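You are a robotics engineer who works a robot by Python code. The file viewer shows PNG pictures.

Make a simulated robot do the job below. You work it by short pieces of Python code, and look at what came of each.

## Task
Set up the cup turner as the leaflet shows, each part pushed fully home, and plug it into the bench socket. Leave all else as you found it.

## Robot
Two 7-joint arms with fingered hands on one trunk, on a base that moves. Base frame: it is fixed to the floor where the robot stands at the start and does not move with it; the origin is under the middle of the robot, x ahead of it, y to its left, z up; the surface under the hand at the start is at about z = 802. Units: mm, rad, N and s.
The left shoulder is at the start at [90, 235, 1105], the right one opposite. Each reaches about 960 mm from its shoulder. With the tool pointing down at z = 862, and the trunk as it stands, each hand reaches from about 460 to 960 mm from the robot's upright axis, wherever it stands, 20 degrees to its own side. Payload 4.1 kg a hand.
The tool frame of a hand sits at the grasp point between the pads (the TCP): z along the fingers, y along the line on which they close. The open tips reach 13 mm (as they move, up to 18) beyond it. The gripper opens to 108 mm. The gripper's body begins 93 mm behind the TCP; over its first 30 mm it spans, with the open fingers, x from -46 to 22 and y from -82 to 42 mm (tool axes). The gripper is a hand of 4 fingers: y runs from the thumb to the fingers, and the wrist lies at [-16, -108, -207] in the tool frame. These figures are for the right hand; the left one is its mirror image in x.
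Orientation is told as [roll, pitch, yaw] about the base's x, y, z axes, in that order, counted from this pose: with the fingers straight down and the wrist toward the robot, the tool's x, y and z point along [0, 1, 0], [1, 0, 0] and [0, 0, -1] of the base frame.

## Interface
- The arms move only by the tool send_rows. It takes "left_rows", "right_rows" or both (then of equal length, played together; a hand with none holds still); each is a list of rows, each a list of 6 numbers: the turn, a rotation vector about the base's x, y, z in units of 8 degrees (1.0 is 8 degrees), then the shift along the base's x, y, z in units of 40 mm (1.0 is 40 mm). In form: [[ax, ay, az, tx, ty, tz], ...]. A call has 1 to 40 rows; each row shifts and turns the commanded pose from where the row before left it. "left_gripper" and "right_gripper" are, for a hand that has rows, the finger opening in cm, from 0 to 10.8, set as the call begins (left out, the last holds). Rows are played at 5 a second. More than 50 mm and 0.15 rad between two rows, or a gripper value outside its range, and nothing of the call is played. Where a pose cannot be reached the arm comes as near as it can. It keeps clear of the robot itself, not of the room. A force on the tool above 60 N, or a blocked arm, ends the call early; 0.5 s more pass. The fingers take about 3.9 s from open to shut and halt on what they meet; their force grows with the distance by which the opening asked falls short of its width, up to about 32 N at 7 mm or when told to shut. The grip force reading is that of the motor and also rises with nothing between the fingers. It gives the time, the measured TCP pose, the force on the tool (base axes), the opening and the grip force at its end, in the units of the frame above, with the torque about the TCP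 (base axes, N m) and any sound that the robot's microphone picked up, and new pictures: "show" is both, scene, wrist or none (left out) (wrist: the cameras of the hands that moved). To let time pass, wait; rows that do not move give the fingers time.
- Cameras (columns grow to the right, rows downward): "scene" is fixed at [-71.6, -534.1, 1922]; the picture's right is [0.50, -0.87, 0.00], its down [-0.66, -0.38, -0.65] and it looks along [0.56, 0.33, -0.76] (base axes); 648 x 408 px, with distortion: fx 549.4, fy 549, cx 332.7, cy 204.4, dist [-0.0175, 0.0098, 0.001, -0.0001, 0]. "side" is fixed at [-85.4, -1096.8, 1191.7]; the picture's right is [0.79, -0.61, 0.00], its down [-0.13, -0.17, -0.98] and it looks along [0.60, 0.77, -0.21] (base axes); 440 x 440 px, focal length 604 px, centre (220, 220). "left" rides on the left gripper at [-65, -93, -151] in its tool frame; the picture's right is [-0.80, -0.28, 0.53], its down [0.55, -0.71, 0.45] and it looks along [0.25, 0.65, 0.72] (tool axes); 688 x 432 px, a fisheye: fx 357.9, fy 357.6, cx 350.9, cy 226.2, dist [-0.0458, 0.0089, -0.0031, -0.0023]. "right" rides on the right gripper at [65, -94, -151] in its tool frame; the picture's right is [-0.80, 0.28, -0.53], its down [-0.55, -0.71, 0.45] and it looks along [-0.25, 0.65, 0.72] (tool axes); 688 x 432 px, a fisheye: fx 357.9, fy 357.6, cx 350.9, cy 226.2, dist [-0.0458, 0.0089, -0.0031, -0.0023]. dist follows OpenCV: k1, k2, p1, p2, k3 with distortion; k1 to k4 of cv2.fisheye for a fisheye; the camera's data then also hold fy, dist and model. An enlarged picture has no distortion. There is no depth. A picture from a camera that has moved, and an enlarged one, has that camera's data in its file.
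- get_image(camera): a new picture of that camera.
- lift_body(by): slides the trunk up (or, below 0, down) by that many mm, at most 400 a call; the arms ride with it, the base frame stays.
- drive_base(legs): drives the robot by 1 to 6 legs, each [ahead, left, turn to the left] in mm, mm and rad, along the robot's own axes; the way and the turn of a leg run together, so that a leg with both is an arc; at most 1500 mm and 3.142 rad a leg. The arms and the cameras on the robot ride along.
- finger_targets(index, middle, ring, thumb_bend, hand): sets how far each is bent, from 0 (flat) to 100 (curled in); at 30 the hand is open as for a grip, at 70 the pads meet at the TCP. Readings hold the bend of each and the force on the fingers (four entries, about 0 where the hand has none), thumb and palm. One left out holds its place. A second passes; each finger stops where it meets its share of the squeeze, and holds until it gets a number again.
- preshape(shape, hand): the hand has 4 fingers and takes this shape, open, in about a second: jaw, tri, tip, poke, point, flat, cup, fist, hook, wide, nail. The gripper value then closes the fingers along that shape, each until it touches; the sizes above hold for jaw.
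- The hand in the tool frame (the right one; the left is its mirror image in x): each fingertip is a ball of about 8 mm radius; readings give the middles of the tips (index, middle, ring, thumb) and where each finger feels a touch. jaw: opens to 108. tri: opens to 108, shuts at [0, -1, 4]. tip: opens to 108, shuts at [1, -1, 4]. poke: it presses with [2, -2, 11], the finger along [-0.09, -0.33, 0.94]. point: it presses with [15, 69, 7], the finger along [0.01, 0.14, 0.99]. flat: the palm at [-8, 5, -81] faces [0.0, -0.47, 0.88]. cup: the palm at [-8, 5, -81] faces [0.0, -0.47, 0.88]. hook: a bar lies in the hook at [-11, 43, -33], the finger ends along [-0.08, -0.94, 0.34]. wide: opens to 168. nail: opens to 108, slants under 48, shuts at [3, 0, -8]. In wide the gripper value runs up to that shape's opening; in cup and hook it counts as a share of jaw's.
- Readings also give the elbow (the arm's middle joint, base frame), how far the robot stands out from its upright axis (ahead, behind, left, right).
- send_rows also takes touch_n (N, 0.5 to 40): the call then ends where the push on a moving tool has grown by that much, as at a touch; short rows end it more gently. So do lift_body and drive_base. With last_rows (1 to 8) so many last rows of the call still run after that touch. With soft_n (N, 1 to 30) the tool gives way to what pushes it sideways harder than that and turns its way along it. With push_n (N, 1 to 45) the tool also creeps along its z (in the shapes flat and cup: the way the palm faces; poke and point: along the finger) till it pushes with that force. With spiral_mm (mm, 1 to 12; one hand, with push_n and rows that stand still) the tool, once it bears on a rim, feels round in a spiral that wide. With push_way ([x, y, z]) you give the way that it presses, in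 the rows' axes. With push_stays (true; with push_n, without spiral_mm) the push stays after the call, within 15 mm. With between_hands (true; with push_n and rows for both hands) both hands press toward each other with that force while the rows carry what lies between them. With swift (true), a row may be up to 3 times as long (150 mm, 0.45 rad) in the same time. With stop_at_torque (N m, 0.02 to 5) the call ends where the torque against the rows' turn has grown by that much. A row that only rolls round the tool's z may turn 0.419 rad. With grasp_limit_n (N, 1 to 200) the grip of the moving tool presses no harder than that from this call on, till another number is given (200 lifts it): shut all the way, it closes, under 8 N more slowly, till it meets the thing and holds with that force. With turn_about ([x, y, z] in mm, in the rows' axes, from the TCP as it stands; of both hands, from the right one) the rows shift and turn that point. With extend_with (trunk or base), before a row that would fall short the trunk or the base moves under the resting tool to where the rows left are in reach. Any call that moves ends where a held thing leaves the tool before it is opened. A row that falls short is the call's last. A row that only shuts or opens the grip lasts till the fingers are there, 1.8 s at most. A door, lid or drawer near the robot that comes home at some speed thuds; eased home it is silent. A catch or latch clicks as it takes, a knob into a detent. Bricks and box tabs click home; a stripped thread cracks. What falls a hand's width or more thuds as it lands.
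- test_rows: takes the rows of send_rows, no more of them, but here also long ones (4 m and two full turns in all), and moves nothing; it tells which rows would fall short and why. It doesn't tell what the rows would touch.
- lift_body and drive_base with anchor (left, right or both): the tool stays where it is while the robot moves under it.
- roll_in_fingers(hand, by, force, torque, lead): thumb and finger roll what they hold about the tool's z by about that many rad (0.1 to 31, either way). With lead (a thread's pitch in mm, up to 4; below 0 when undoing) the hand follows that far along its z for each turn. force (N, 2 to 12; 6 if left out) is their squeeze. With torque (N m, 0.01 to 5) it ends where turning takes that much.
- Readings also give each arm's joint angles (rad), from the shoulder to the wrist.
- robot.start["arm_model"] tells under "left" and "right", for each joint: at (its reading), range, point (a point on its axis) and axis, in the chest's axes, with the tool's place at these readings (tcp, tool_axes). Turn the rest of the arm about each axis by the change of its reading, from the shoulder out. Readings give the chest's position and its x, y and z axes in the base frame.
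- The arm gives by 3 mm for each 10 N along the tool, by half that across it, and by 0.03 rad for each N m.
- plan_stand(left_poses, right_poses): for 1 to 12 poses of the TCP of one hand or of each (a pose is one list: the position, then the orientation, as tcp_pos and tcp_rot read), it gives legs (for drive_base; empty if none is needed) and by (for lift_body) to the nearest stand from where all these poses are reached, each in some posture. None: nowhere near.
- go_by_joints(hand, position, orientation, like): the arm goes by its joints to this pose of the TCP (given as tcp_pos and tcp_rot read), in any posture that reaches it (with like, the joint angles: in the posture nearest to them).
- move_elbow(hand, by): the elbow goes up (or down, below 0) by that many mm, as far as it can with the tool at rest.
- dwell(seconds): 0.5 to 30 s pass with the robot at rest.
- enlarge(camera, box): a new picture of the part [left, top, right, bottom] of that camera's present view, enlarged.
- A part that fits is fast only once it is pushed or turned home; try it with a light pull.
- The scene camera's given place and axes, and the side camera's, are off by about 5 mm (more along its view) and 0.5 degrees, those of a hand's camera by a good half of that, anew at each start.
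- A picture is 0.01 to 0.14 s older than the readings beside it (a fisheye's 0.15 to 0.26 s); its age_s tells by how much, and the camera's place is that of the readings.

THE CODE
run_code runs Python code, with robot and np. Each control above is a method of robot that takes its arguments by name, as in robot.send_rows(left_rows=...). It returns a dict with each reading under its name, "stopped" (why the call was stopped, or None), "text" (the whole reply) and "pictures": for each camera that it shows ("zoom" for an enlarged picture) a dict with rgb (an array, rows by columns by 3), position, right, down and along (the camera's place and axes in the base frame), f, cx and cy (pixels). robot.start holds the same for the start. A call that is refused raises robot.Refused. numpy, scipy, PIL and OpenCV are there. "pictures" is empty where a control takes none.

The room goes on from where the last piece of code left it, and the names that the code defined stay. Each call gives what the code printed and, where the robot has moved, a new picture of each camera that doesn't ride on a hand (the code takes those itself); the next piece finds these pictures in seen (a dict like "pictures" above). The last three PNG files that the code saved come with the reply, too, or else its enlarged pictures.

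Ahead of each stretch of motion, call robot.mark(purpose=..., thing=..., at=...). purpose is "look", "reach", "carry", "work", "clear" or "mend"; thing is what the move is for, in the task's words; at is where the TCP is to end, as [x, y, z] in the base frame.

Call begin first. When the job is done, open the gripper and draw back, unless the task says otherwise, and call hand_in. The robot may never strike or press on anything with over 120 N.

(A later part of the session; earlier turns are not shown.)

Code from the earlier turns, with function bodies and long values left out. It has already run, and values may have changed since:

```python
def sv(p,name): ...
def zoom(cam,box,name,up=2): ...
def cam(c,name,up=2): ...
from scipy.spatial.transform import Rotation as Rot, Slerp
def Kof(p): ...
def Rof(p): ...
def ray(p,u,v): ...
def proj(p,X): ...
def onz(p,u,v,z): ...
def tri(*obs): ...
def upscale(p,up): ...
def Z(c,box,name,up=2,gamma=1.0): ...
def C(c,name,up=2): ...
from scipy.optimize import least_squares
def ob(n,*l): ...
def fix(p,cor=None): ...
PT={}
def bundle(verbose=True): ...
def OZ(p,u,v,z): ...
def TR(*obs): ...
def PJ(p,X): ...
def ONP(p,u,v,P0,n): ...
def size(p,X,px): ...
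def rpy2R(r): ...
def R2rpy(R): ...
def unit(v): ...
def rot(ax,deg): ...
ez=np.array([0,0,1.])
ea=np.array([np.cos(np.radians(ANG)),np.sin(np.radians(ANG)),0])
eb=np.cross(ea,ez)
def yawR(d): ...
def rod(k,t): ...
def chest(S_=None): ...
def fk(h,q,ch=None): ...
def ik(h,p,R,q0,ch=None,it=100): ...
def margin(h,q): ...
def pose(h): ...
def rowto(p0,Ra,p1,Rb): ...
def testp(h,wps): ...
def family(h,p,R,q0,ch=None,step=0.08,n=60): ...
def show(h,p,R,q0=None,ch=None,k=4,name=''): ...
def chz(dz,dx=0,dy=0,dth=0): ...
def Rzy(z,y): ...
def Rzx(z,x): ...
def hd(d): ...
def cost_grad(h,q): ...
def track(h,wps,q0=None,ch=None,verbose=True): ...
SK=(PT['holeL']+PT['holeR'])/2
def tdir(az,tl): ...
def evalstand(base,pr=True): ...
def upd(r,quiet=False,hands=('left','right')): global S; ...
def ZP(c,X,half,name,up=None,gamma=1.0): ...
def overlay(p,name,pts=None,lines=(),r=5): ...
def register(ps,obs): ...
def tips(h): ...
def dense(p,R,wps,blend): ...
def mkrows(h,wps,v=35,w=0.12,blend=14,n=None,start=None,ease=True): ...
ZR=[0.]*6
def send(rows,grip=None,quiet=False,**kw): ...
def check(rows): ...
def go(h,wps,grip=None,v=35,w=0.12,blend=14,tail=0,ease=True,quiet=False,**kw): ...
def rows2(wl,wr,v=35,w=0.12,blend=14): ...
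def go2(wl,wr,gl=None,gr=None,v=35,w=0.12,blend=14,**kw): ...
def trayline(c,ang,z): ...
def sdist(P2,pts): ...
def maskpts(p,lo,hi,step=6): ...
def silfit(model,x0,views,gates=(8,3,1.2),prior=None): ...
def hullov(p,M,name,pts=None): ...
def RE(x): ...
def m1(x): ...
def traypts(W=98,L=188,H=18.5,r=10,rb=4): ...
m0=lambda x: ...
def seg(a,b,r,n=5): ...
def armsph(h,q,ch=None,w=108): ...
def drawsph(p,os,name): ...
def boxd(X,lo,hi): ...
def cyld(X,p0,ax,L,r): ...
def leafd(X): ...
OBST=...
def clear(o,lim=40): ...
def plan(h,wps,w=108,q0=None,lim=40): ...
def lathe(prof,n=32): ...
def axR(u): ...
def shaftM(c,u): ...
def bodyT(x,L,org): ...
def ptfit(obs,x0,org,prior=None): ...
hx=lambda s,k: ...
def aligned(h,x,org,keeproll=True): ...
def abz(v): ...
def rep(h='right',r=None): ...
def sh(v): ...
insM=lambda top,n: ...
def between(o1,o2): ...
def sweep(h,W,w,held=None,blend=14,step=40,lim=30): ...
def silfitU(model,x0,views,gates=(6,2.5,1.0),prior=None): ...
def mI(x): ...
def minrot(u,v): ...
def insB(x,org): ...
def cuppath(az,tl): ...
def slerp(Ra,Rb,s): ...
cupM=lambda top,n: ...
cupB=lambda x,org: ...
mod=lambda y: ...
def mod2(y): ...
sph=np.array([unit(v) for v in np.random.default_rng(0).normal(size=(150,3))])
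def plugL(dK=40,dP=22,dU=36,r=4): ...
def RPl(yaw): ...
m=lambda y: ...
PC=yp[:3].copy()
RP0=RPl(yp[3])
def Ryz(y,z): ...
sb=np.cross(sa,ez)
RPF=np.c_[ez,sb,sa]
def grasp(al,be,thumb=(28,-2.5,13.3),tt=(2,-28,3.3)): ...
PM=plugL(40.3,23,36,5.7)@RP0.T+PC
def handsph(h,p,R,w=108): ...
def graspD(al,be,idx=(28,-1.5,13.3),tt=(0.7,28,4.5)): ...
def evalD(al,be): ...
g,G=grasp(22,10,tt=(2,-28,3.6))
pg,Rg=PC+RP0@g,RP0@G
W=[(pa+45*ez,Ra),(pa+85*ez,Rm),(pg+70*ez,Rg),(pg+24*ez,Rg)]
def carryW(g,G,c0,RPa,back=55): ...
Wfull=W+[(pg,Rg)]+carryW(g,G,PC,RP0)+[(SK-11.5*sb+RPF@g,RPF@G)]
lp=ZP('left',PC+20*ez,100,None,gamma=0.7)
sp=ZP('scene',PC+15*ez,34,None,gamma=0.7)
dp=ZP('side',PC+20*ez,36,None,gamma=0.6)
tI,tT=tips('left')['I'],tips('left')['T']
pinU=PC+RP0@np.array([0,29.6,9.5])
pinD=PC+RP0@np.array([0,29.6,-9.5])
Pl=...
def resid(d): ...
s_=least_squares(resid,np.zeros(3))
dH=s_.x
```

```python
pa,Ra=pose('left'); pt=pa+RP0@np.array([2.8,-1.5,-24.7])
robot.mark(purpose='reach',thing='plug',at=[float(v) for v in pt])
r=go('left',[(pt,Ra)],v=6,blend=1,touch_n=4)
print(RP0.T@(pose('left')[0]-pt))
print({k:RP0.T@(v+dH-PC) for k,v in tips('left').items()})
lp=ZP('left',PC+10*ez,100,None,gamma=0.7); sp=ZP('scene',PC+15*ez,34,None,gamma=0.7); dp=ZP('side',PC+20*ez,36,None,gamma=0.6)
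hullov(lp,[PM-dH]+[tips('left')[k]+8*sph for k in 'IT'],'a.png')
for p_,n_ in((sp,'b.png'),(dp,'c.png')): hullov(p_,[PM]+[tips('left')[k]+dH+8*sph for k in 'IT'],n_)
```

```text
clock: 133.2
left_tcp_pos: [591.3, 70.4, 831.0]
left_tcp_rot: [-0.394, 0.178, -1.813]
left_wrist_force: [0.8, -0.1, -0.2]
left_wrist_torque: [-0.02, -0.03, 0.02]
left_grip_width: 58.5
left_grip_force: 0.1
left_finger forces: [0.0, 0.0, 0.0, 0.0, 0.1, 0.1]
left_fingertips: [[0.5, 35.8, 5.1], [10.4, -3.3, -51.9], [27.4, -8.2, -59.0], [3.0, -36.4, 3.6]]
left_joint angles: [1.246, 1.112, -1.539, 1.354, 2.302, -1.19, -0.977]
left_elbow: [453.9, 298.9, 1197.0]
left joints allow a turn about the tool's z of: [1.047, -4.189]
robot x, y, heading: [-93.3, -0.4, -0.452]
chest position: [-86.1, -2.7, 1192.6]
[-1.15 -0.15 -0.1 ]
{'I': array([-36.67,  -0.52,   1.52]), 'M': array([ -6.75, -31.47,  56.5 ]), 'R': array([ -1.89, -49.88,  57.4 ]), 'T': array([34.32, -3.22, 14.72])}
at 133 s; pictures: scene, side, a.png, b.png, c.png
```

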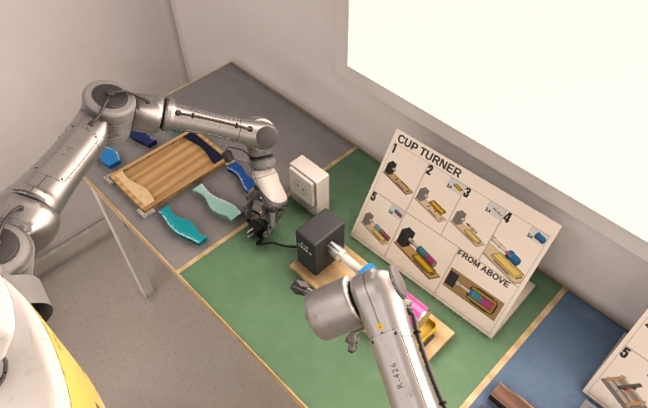

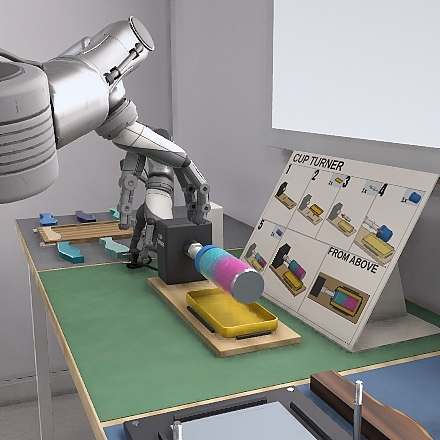

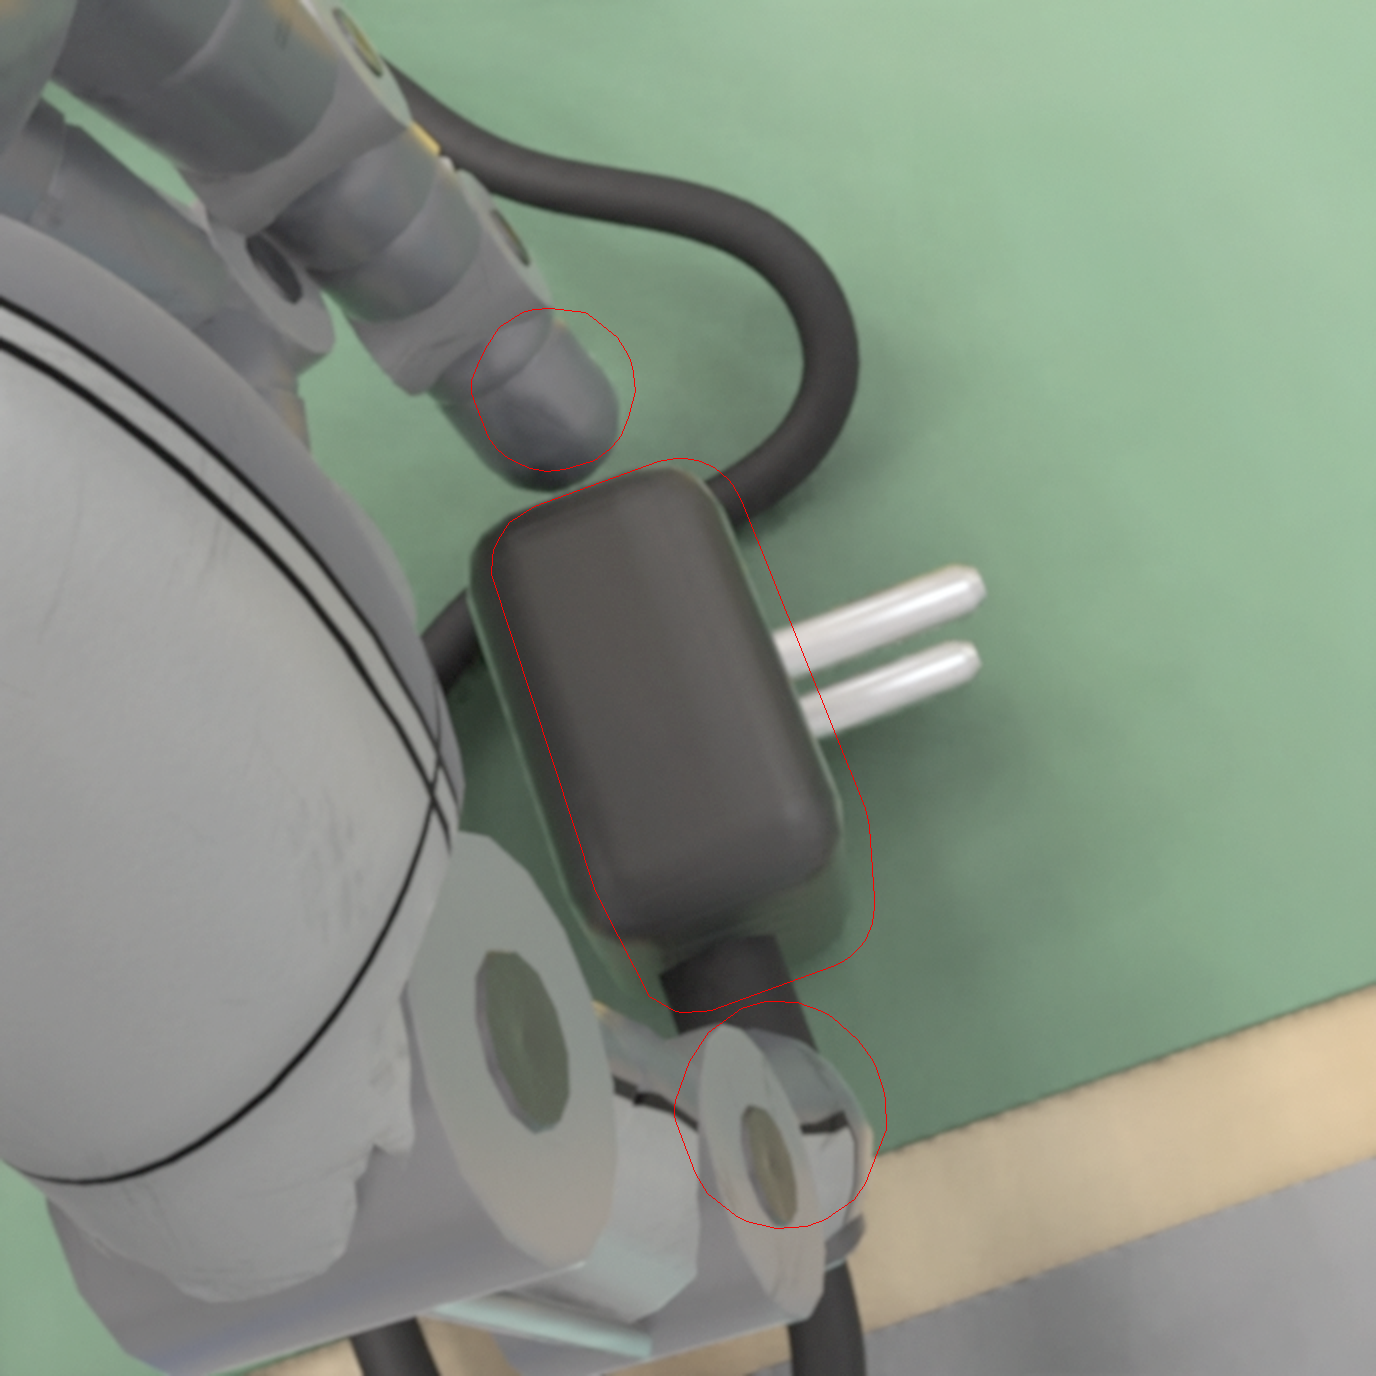

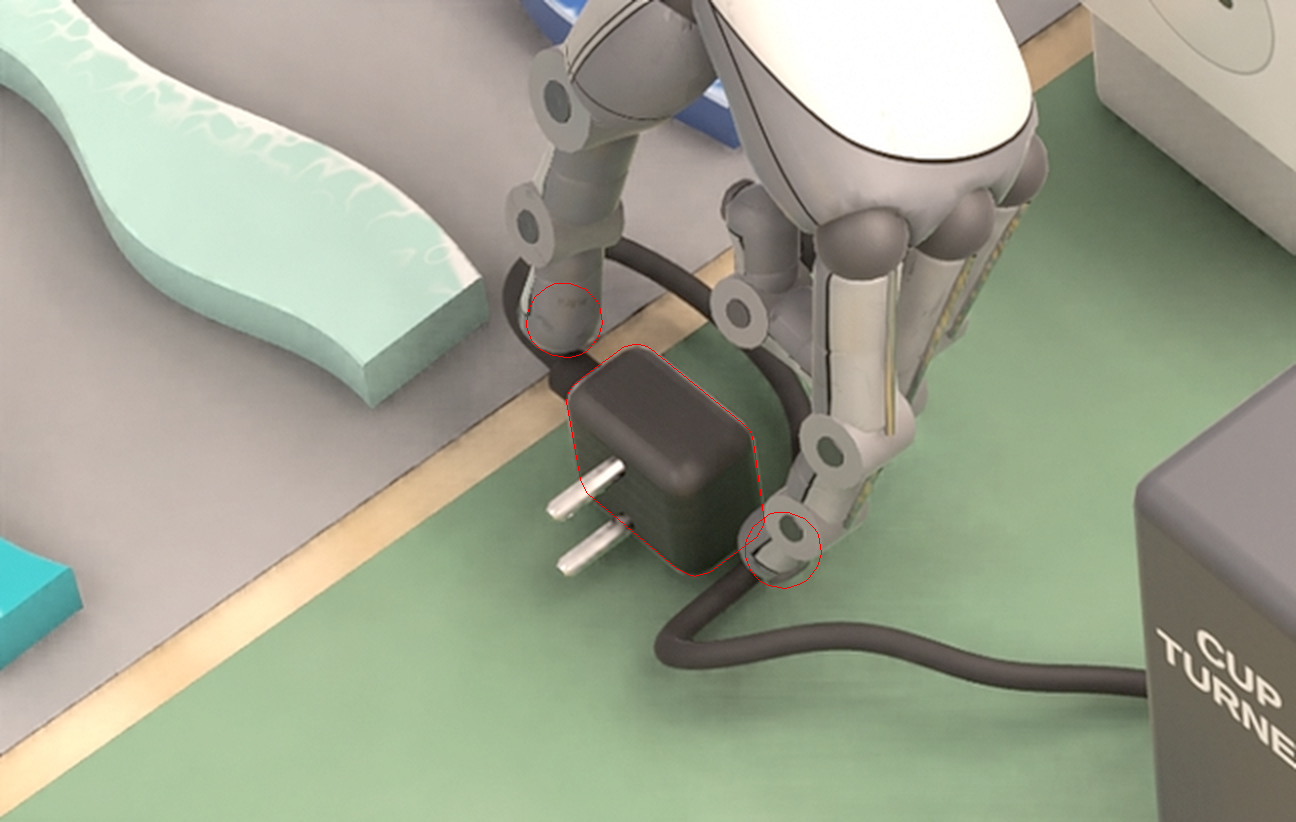

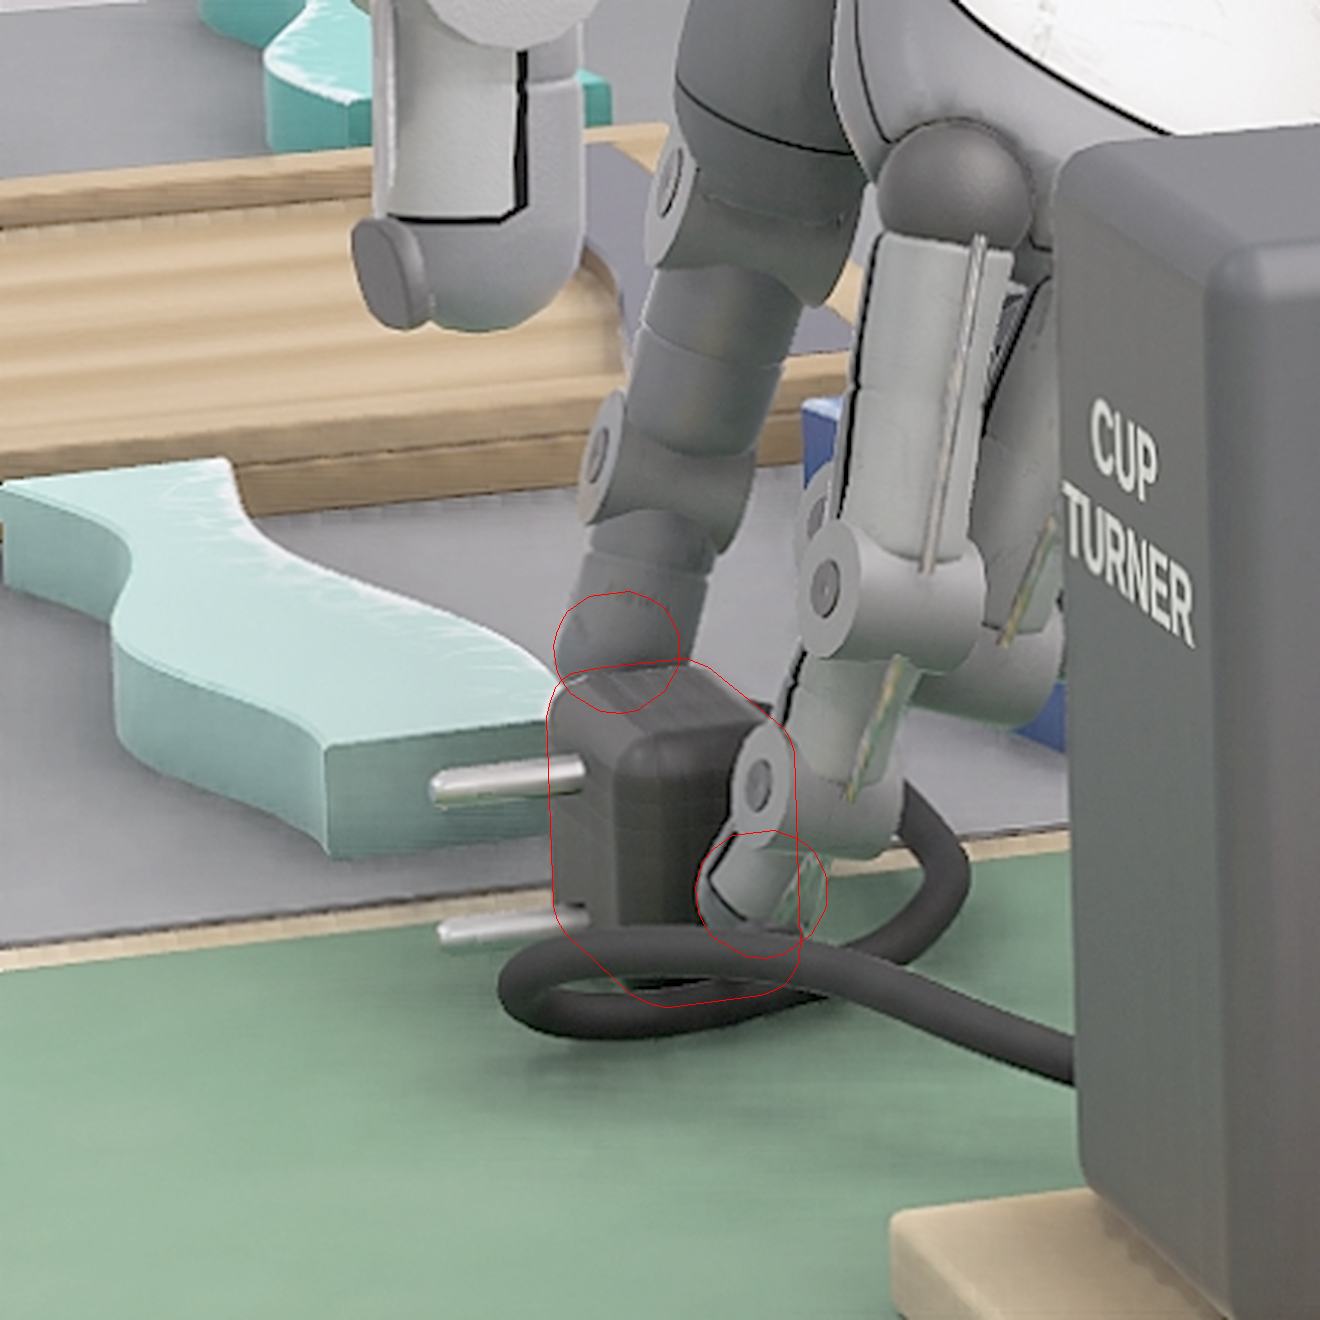

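```python
r=send({'left':[ZR]*7},{'left':2.2},grasp_limit_n=22)
print({k:RP0.T@(v+dH-PC) for k,v in tips('left').items()})
lp=ZP('left',PC+10*ez,100,None,gamma=0.7); sp=ZP('scene',PC+15*ez,34,None,gamma=0.7); dp=ZP('side',PC+20*ez,36,None,gamma=0.6)
hullov(lp,[PM-dH]+[tips('left')[k]+8*sph for k in 'IT'],'a.png')
for p_,n_ in((sp,'b.png'),(dp,'c.png')): hullov(p_,[PM]+[tips('left')[k]+dH+8*sph for k in 'IT'],n_)
```

```text
clock: 135.6
left_tcp_pos: [591.3, 70.9, 830.6]
left_tcp_rot: [-0.394, 0.178, -1.813]
left_wrist_force: [0.5, -0.8, -0.5]
left_mean force: [-0.17, -0.14, 0.16]
left_wrist_torque: [0.02, 0.0, 0.0]
left_grip_width: 34.8
left_grip_force: 21.8
left_finger forces: [20.4, 0.0, 0.0, 0.0, 20.8, 0.0]
left_fingertips: [[-3.0, 23.9, 3.8], [9.4, -2.7, -63.7], [26.8, -4.3, -70.9], [3.1, -29.7, 2.9]]
left_touch: [[-2.4, 18.7, 3.8], -, -, [8.7, -32.8, 12.0]]
left_joint angles: [1.246, 1.112, -1.539, 1.354, 2.3, -1.189, -0.977]
left_elbow: [453.9, 298.9, 1197.0]
left joints allow a turn about the tool's z of: [1.047, -4.189]
robot x, y, heading: [-93.3, -0.4, -0.452]
chest position: [-86.0, -2.7, 1192.6]
{'I': array([-24.93,   2.36,   5.73]), 'M': array([ -8.84, -34.96,  67.1 ]), 'R': array([ -7.22, -53.79,  67.35]), 'T': array([28.11, -3.48, 13.73])}
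at 136 s; pictures: scene, side, a.png, b.png, c.png
```

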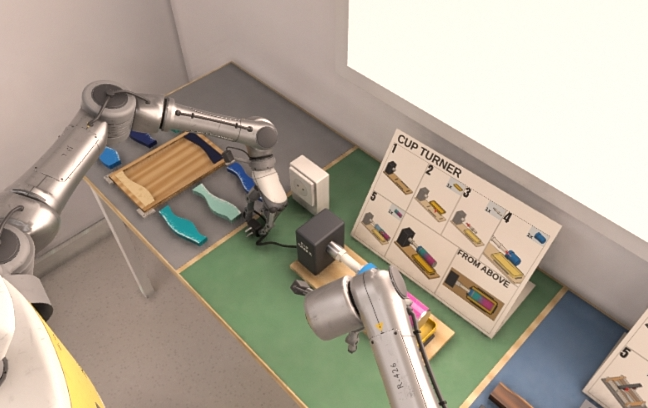

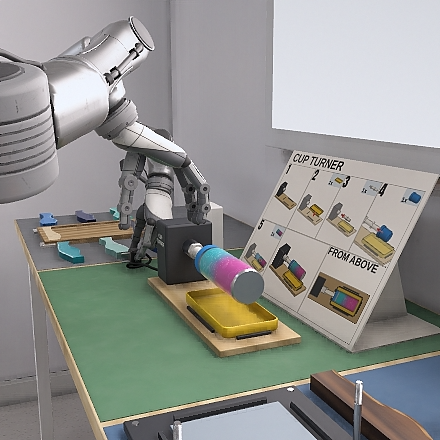

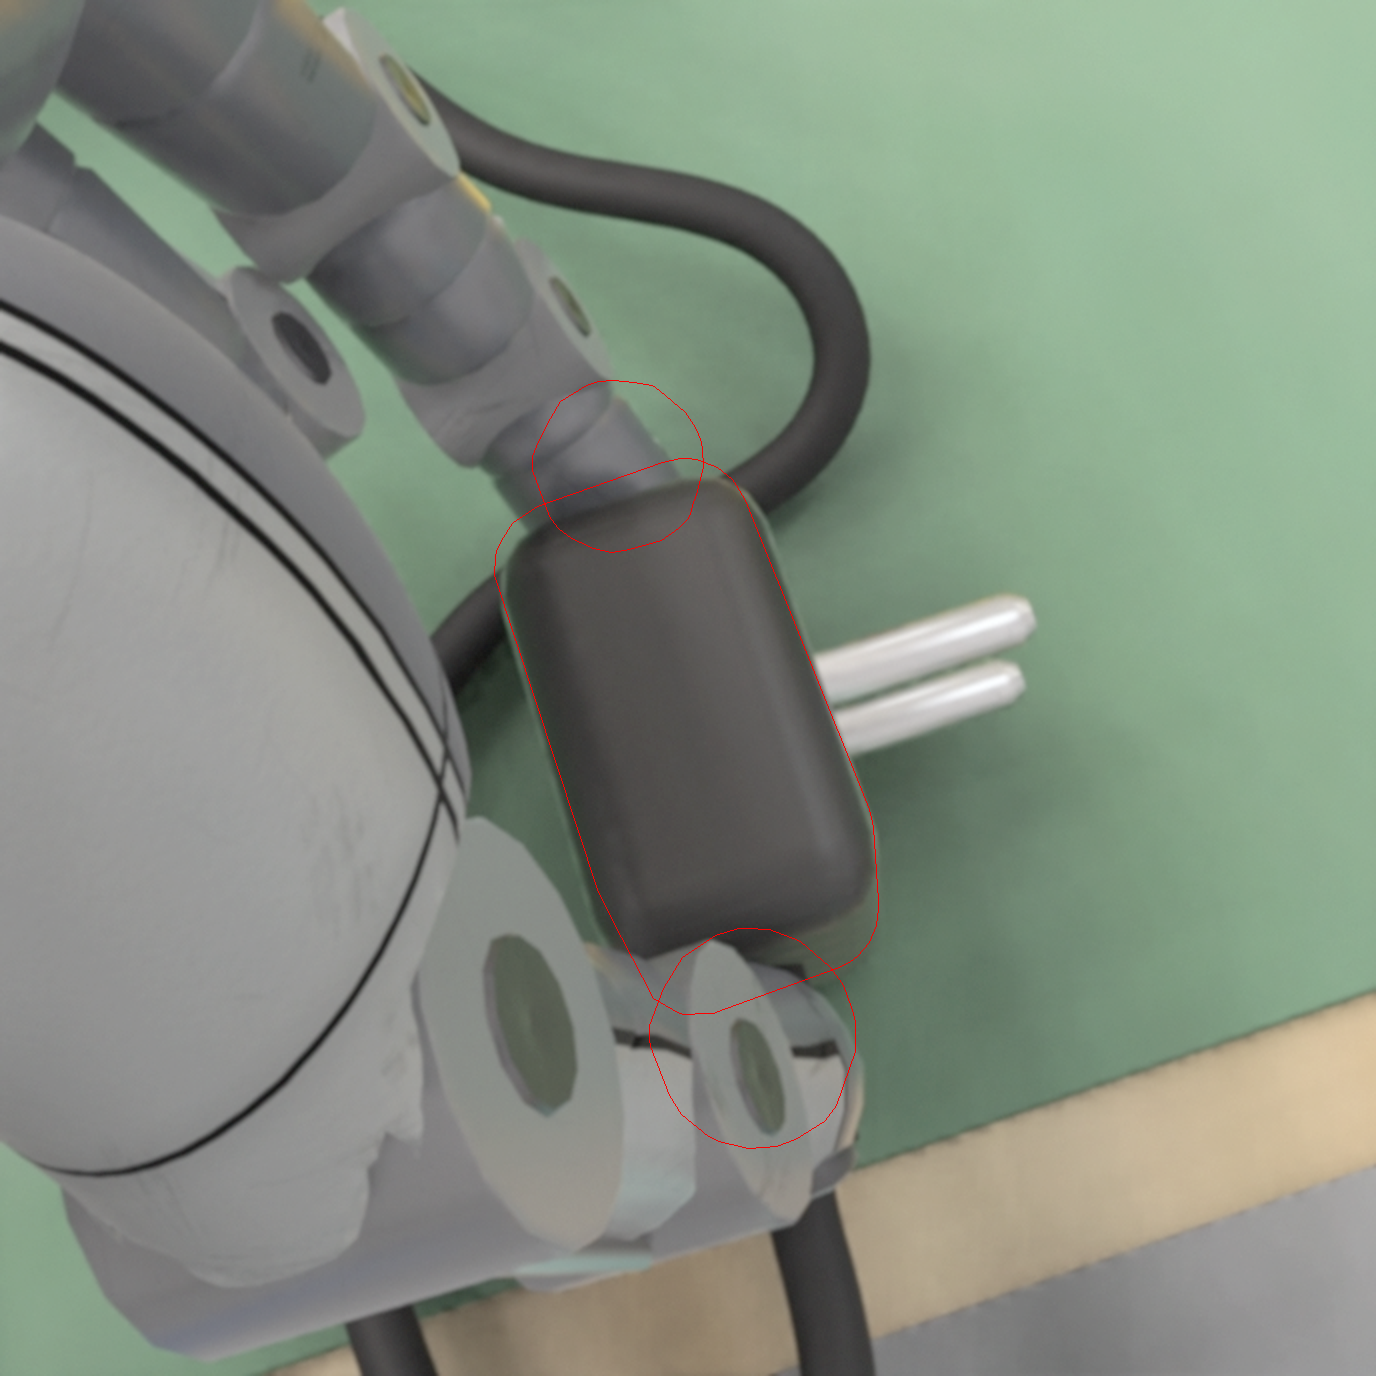

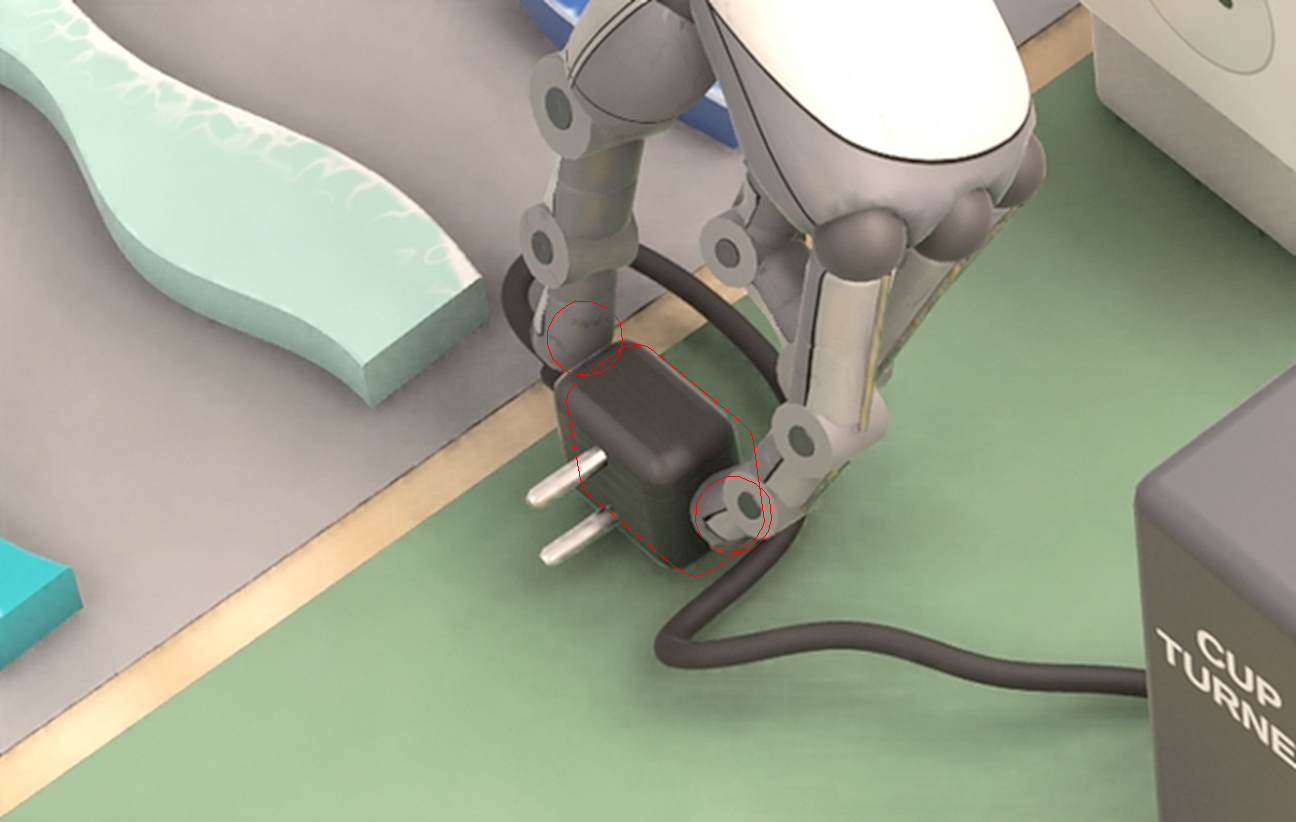

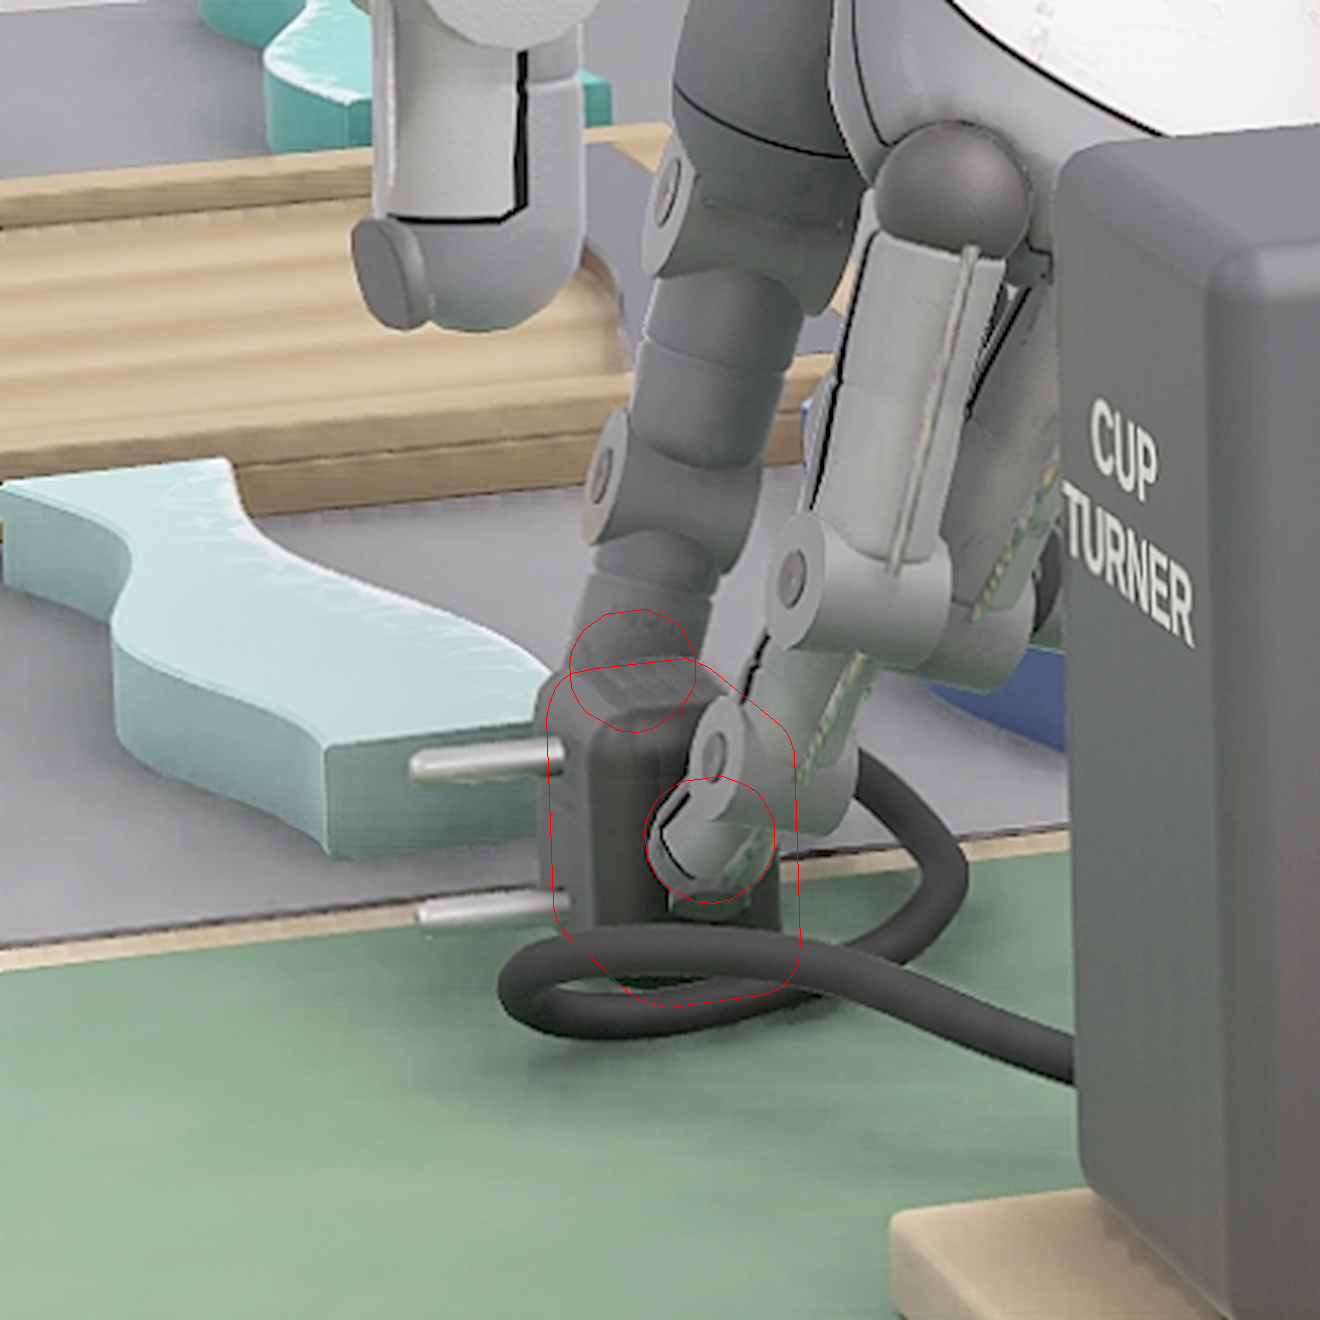

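```python
pa,Ra=pose('left')
tt=pa+Ra@np.array([8.7,-32.8,12.0]); print(RP0.T@(tt+dH-PC))
l4=ZP('left',tips('left')['T'],45,None,gamma=0.5); overlay(l4,'a.png',{'touch':tt})
s4=ZP('scene',PC+RP0@np.array([22,0,5]),18,None,gamma=0.5); overlay(s4,'b.png',{'touch':tt+dH+2*RP0[:,0]})
r4=Z('right',[0,40,50,110],'c.png',gamma=0.5)
```

```text
[33.03 -5.14  3.9 ]
at 136 s; pictures: a.png, b.png, c.png
```

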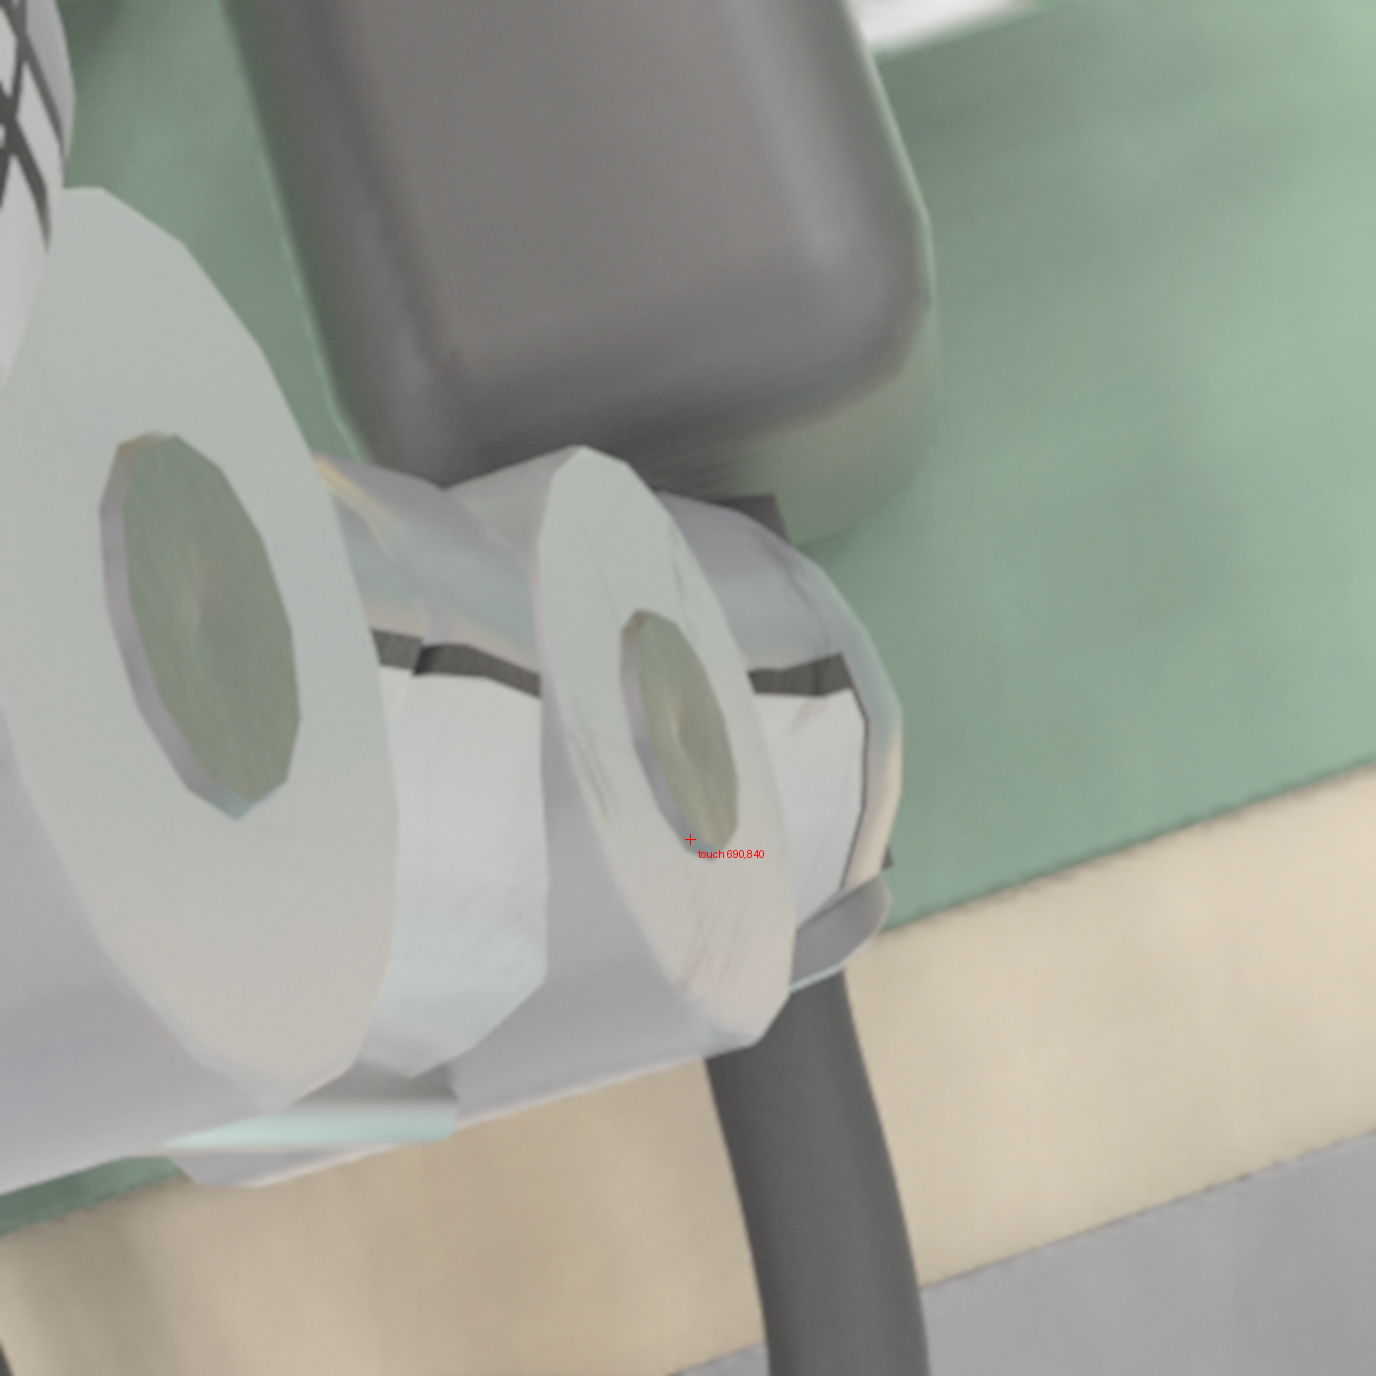

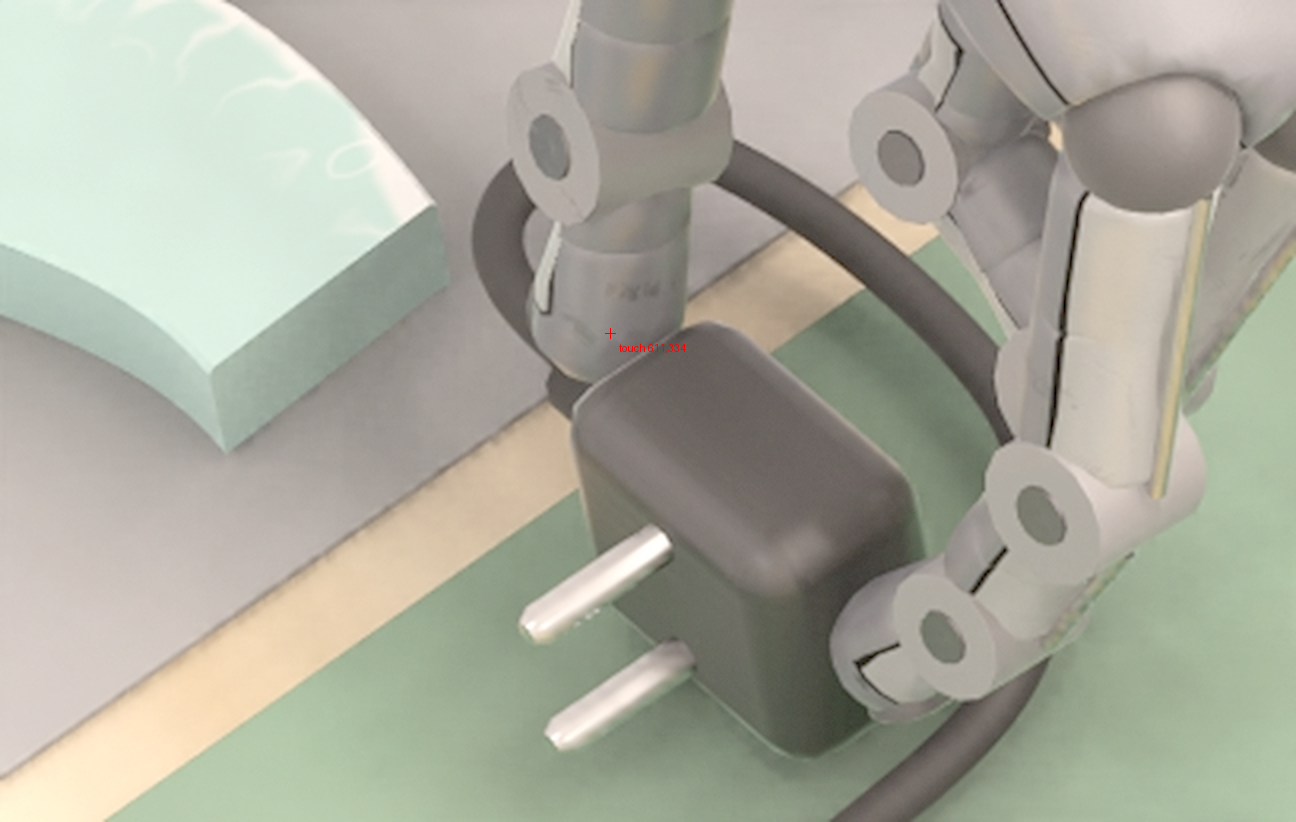

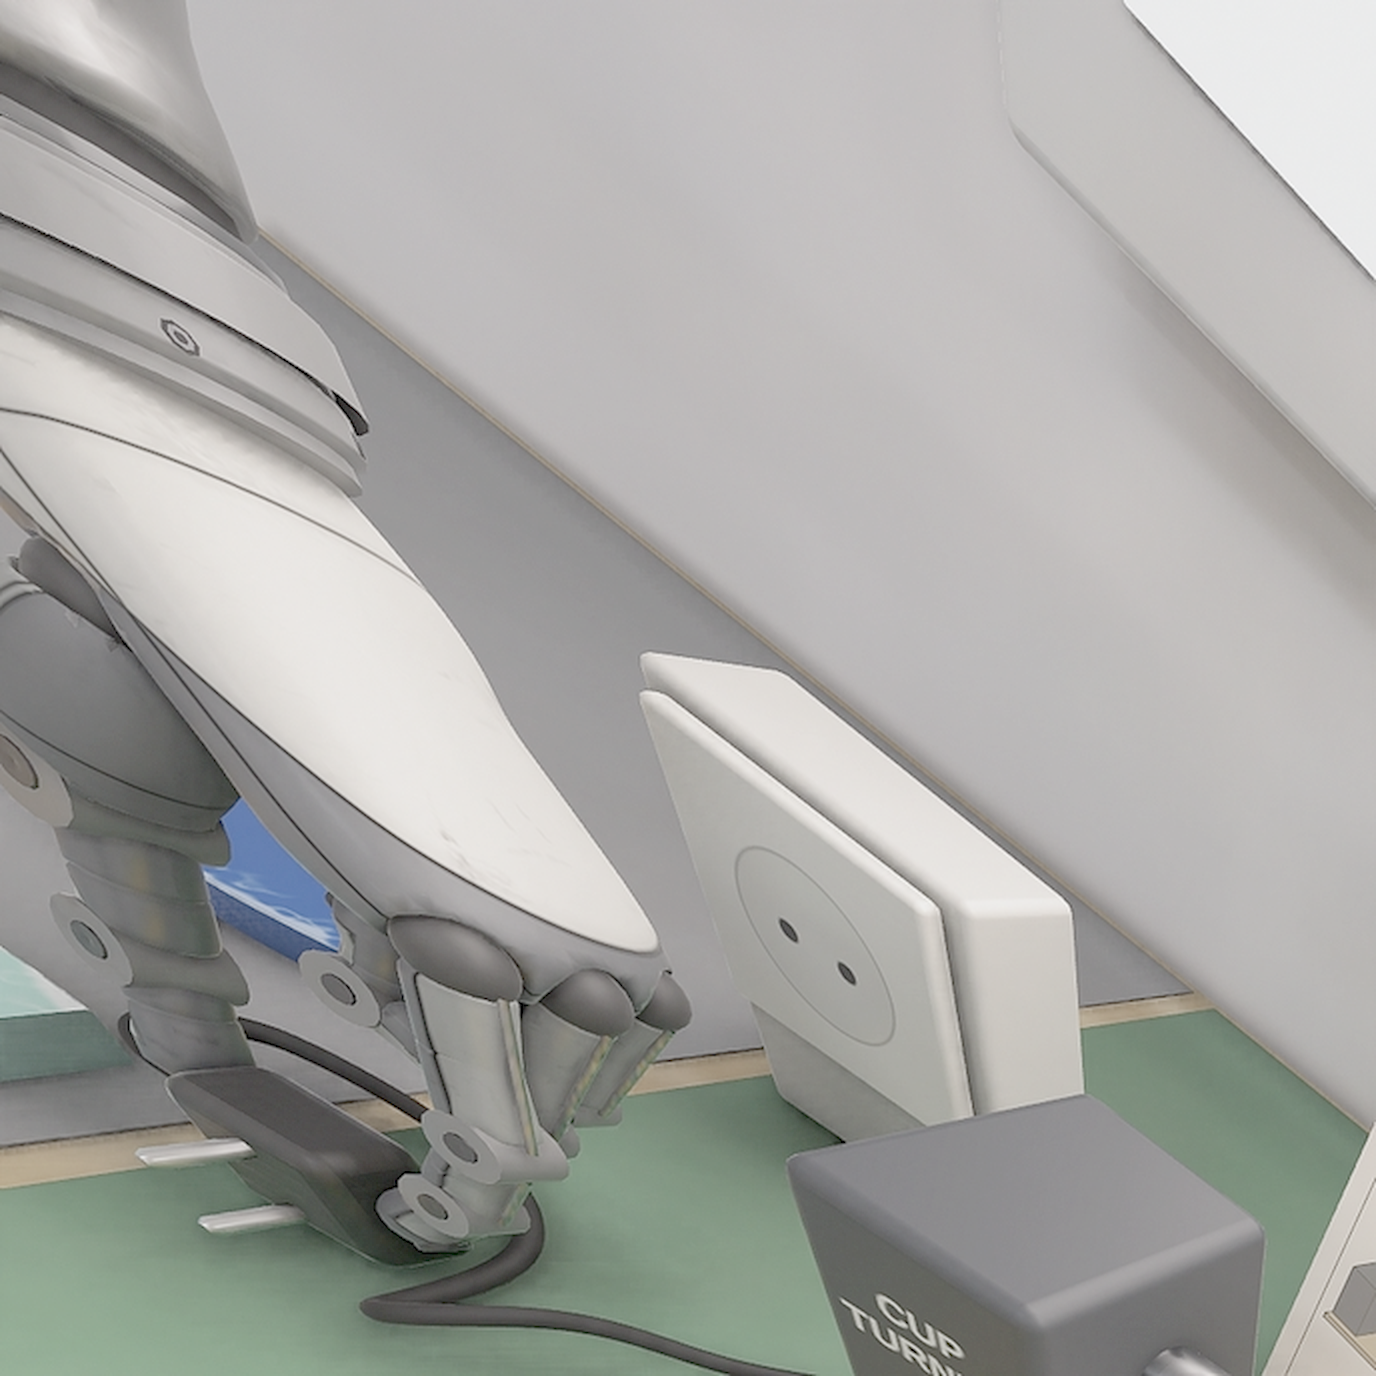

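```python
PINL={'tU':[0,29.6,9.5],'tD':[0,29.6,-9.5],'rU':[0,11.5,9.5],'rD':[0,11.5,-9.5]}
PL0=plugL(40.3,23,36,5.7)
def plugfit(c0,RPa,obs,sils=(),ws=0.6):
    rs=[(np.array(PINL[k],float),)+tuple(ray(fix(p_),u,v))+(1.0 if k[0]=='t' else 0.6,) for p_,k,u,v in obs]; V=[(fix(p_),np.array(P_,float)) for p_,P_ in sils]
    def un(x): return c0+RPa@x[:3],RPa@Rot.from_rotvec(np.radians(x[3:])).as_matrix()
    def res(x):
        c,Rr=un(x); e=[wt*np.cross(c+Rr@L-o,d) for L,o,d,wt in rs]
        for q,P_ in V: e.append(ws*sdist(proj(q,PL0@Rr.T+c),P_)*((c-q['position'])@q['along'])/q['f'])
        return np.concatenate(e)
    s=least_squares(res,np.zeros(6),loss='soft_l1',f_scale=0.5); print('plug KPU shift, rot',s.x,'rms',s.fun.std().round(2),'max',np.abs(s.fun).max().round(2)); return un(s.x)
c1,RP1=plugfit(PC,RP0,[(s4,'tU',530,632),(s4,'tD',555,739),(s4,'rU',662,541),(s4,'rD',684,653),(dp,'tU',415,769),(dp,'tD',420,915),(dp,'rU',556,754),(dp,'rD',561,901)],
   [(s4,[(705,321),(740,333),(800,382),(880,455),(915,500),(805,757),(770,742),(720,700),(600,595),(580,490),(572,425),(620,370)]),(dp,[(535,720),(540,850),(780,890)])])
pa,Ra=pose('left'); G1=RP1.T@Ra; g1=RP1.T@(pa+dH+2*RP0[:,0]-c1); print(g1,G1)
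def carry2(dv,up=0):
    W=carryW(g1,G1,pa-RP1@g1,RP1,back=52)
    for i,k in((1,0.8),(2,1.0)): W[i]=(W[i][0]+up*ez,Rot.from_rotvec(np.radians(k*(dv[0]*ea+dv[1]*eb+dv[2]*ez))).as_matrix()@W[i][1])
    return W
for dv in [(0,0,0),(15,0,0),(-15,0,0),(0,15,0),(0,-15,0),(0,0,15),(0,0,-15)]:
    Wc=carry2(dv); P_,Q_=dense(pa,Ra,Wc,20); wp=[(P_[i],Rot.from_quat(Q_[i]).as_matrix()) for i in list(range(60,len(P_),60))+[len(P_)-1]]
    qs,e_,mm=track('left',wp,verbose=False)
    cl_=min(min((float((fo(np.array(L)[:,:3])-np.array(L)[:,3]).min()),no,k) for k,L in armsph('left',q,w=40).items() for no,fo in OBST.items() if no in('socket','motor')) for q in qs)
    print(dv,round(e_,3),round(mm,2),cl_,qs[-1])
```

```text
plug KPU shift, rot [ 2.47  1.85  1.25  0.21  1.66 -2.62] rms 0.17 max 0.45
[-2.43 -3.72 10.98] [[ 0.12 -0.98  0.17]
 [-0.92 -0.05  0.39]
 [-0.37 -0.21 -0.91]]
(0, 0, 0) 0.0 0.16 (24.508322501554787, 'socket', 'fingers') [ 0.6   1.27 -0.86  1.51  2.55 -0.72  1.83]
(15, 0, 0) 0.0 0.17 (23.163121690461104, 'socket', 'palm') [ 0.59  1.27 -0.84  1.51  2.53 -0.72  1.84]
(-15, 0, 0) 0.0 0.14 (25.52832993142028, 'socket', 'fingers') [ 0.6   1.27 -0.86  1.51  2.55 -0.72  1.83]
(0, 15, 0) 0.0 0.16 (24.705886610142606, 'socket', 'fingers') [ 0.67  1.3  -0.97  1.49  2.65 -0.7   1.75]
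(0, -15, 0) 0.0 0.16 (24.16373616453422, 'socket', 'fingers') [ 0.52  1.24 -0.73  1.53  2.43 -0.74  1.91]
(0, 0, 15) 0.0 0.12 (28.66605168405203, 'socket', 'palm') [ 0.59  1.27 -0.83  1.51  2.53 -0.72  1.84]
(0, 0, -15) 0.0 0.11 (16.734341057478964, 'socket', 'palm') [ 0.6   1.27 -0.85  1.51  2.55 -0.72  1.83]
at 136 s; pictures: none, as the robot has not moved
```

```python
Wc=carry2((0,0,0),up=5)
print(check({'left':mkrows('left',Wc,v=22,w=0.11,blend=20)}))
robot.mark(purpose='carry',thing='plug',at=[float(v) for v in Wc[-1][0]])
r=go('left',Wc[:1],v=14)
lp=ZP('left',pose('left')[0],130,'a.png',gamma=0.7); sp=ZP('scene',PC+40*ez,45,'b.png',gamma=0.7)
```

```text
(True, 'every row is in reach\nleft fingertips at the last pose, as now bent (base frame): [[660.0, 27.0, 864.0], [641.0, 97.0, 880.0], [623.0, 102.0, 882.0], [659.0, 37.0, 918.0]]')
clock: 137.3
left_tcp_pos: [592.6, 69.4, 885.1]
left_tcp_rot: [-0.394, 0.178, -1.813]
left_wrist_force: [-0.3, -0.5, -0.4]
left_wrist_torque: [0.0, -0.04, 0.0]
left_grip_width: 34.6
left_grip_force: 21.6
left_finger forces: [20.8, 0.0, 0.0, 0.0, 21.1, 0.0]
left_fingertips: [[-3.0, 23.9, 3.8], [10.6, -3.6, -63.1], [26.8, -4.3, -70.9], [3.1, -29.7, 2.9]]
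left_touch: [[-2.7, 20.4, 5.3], -, -, [7.9, -32.7, 11.8]]
left_joint angles: [1.316, 1.175, -1.52, 1.421, 2.314, -1.244, -0.916]
left_elbow: [447.4, 315.4, 1226.5]
left joints allow a turn about the tool's z of: [1.047, -4.014]
robot x, y, heading: [-93.3, -0.4, -0.452]
chest position: [-86.1, -1.2, 1193.2]
at 137 s; pictures: scene, side, a.png, b.png
```

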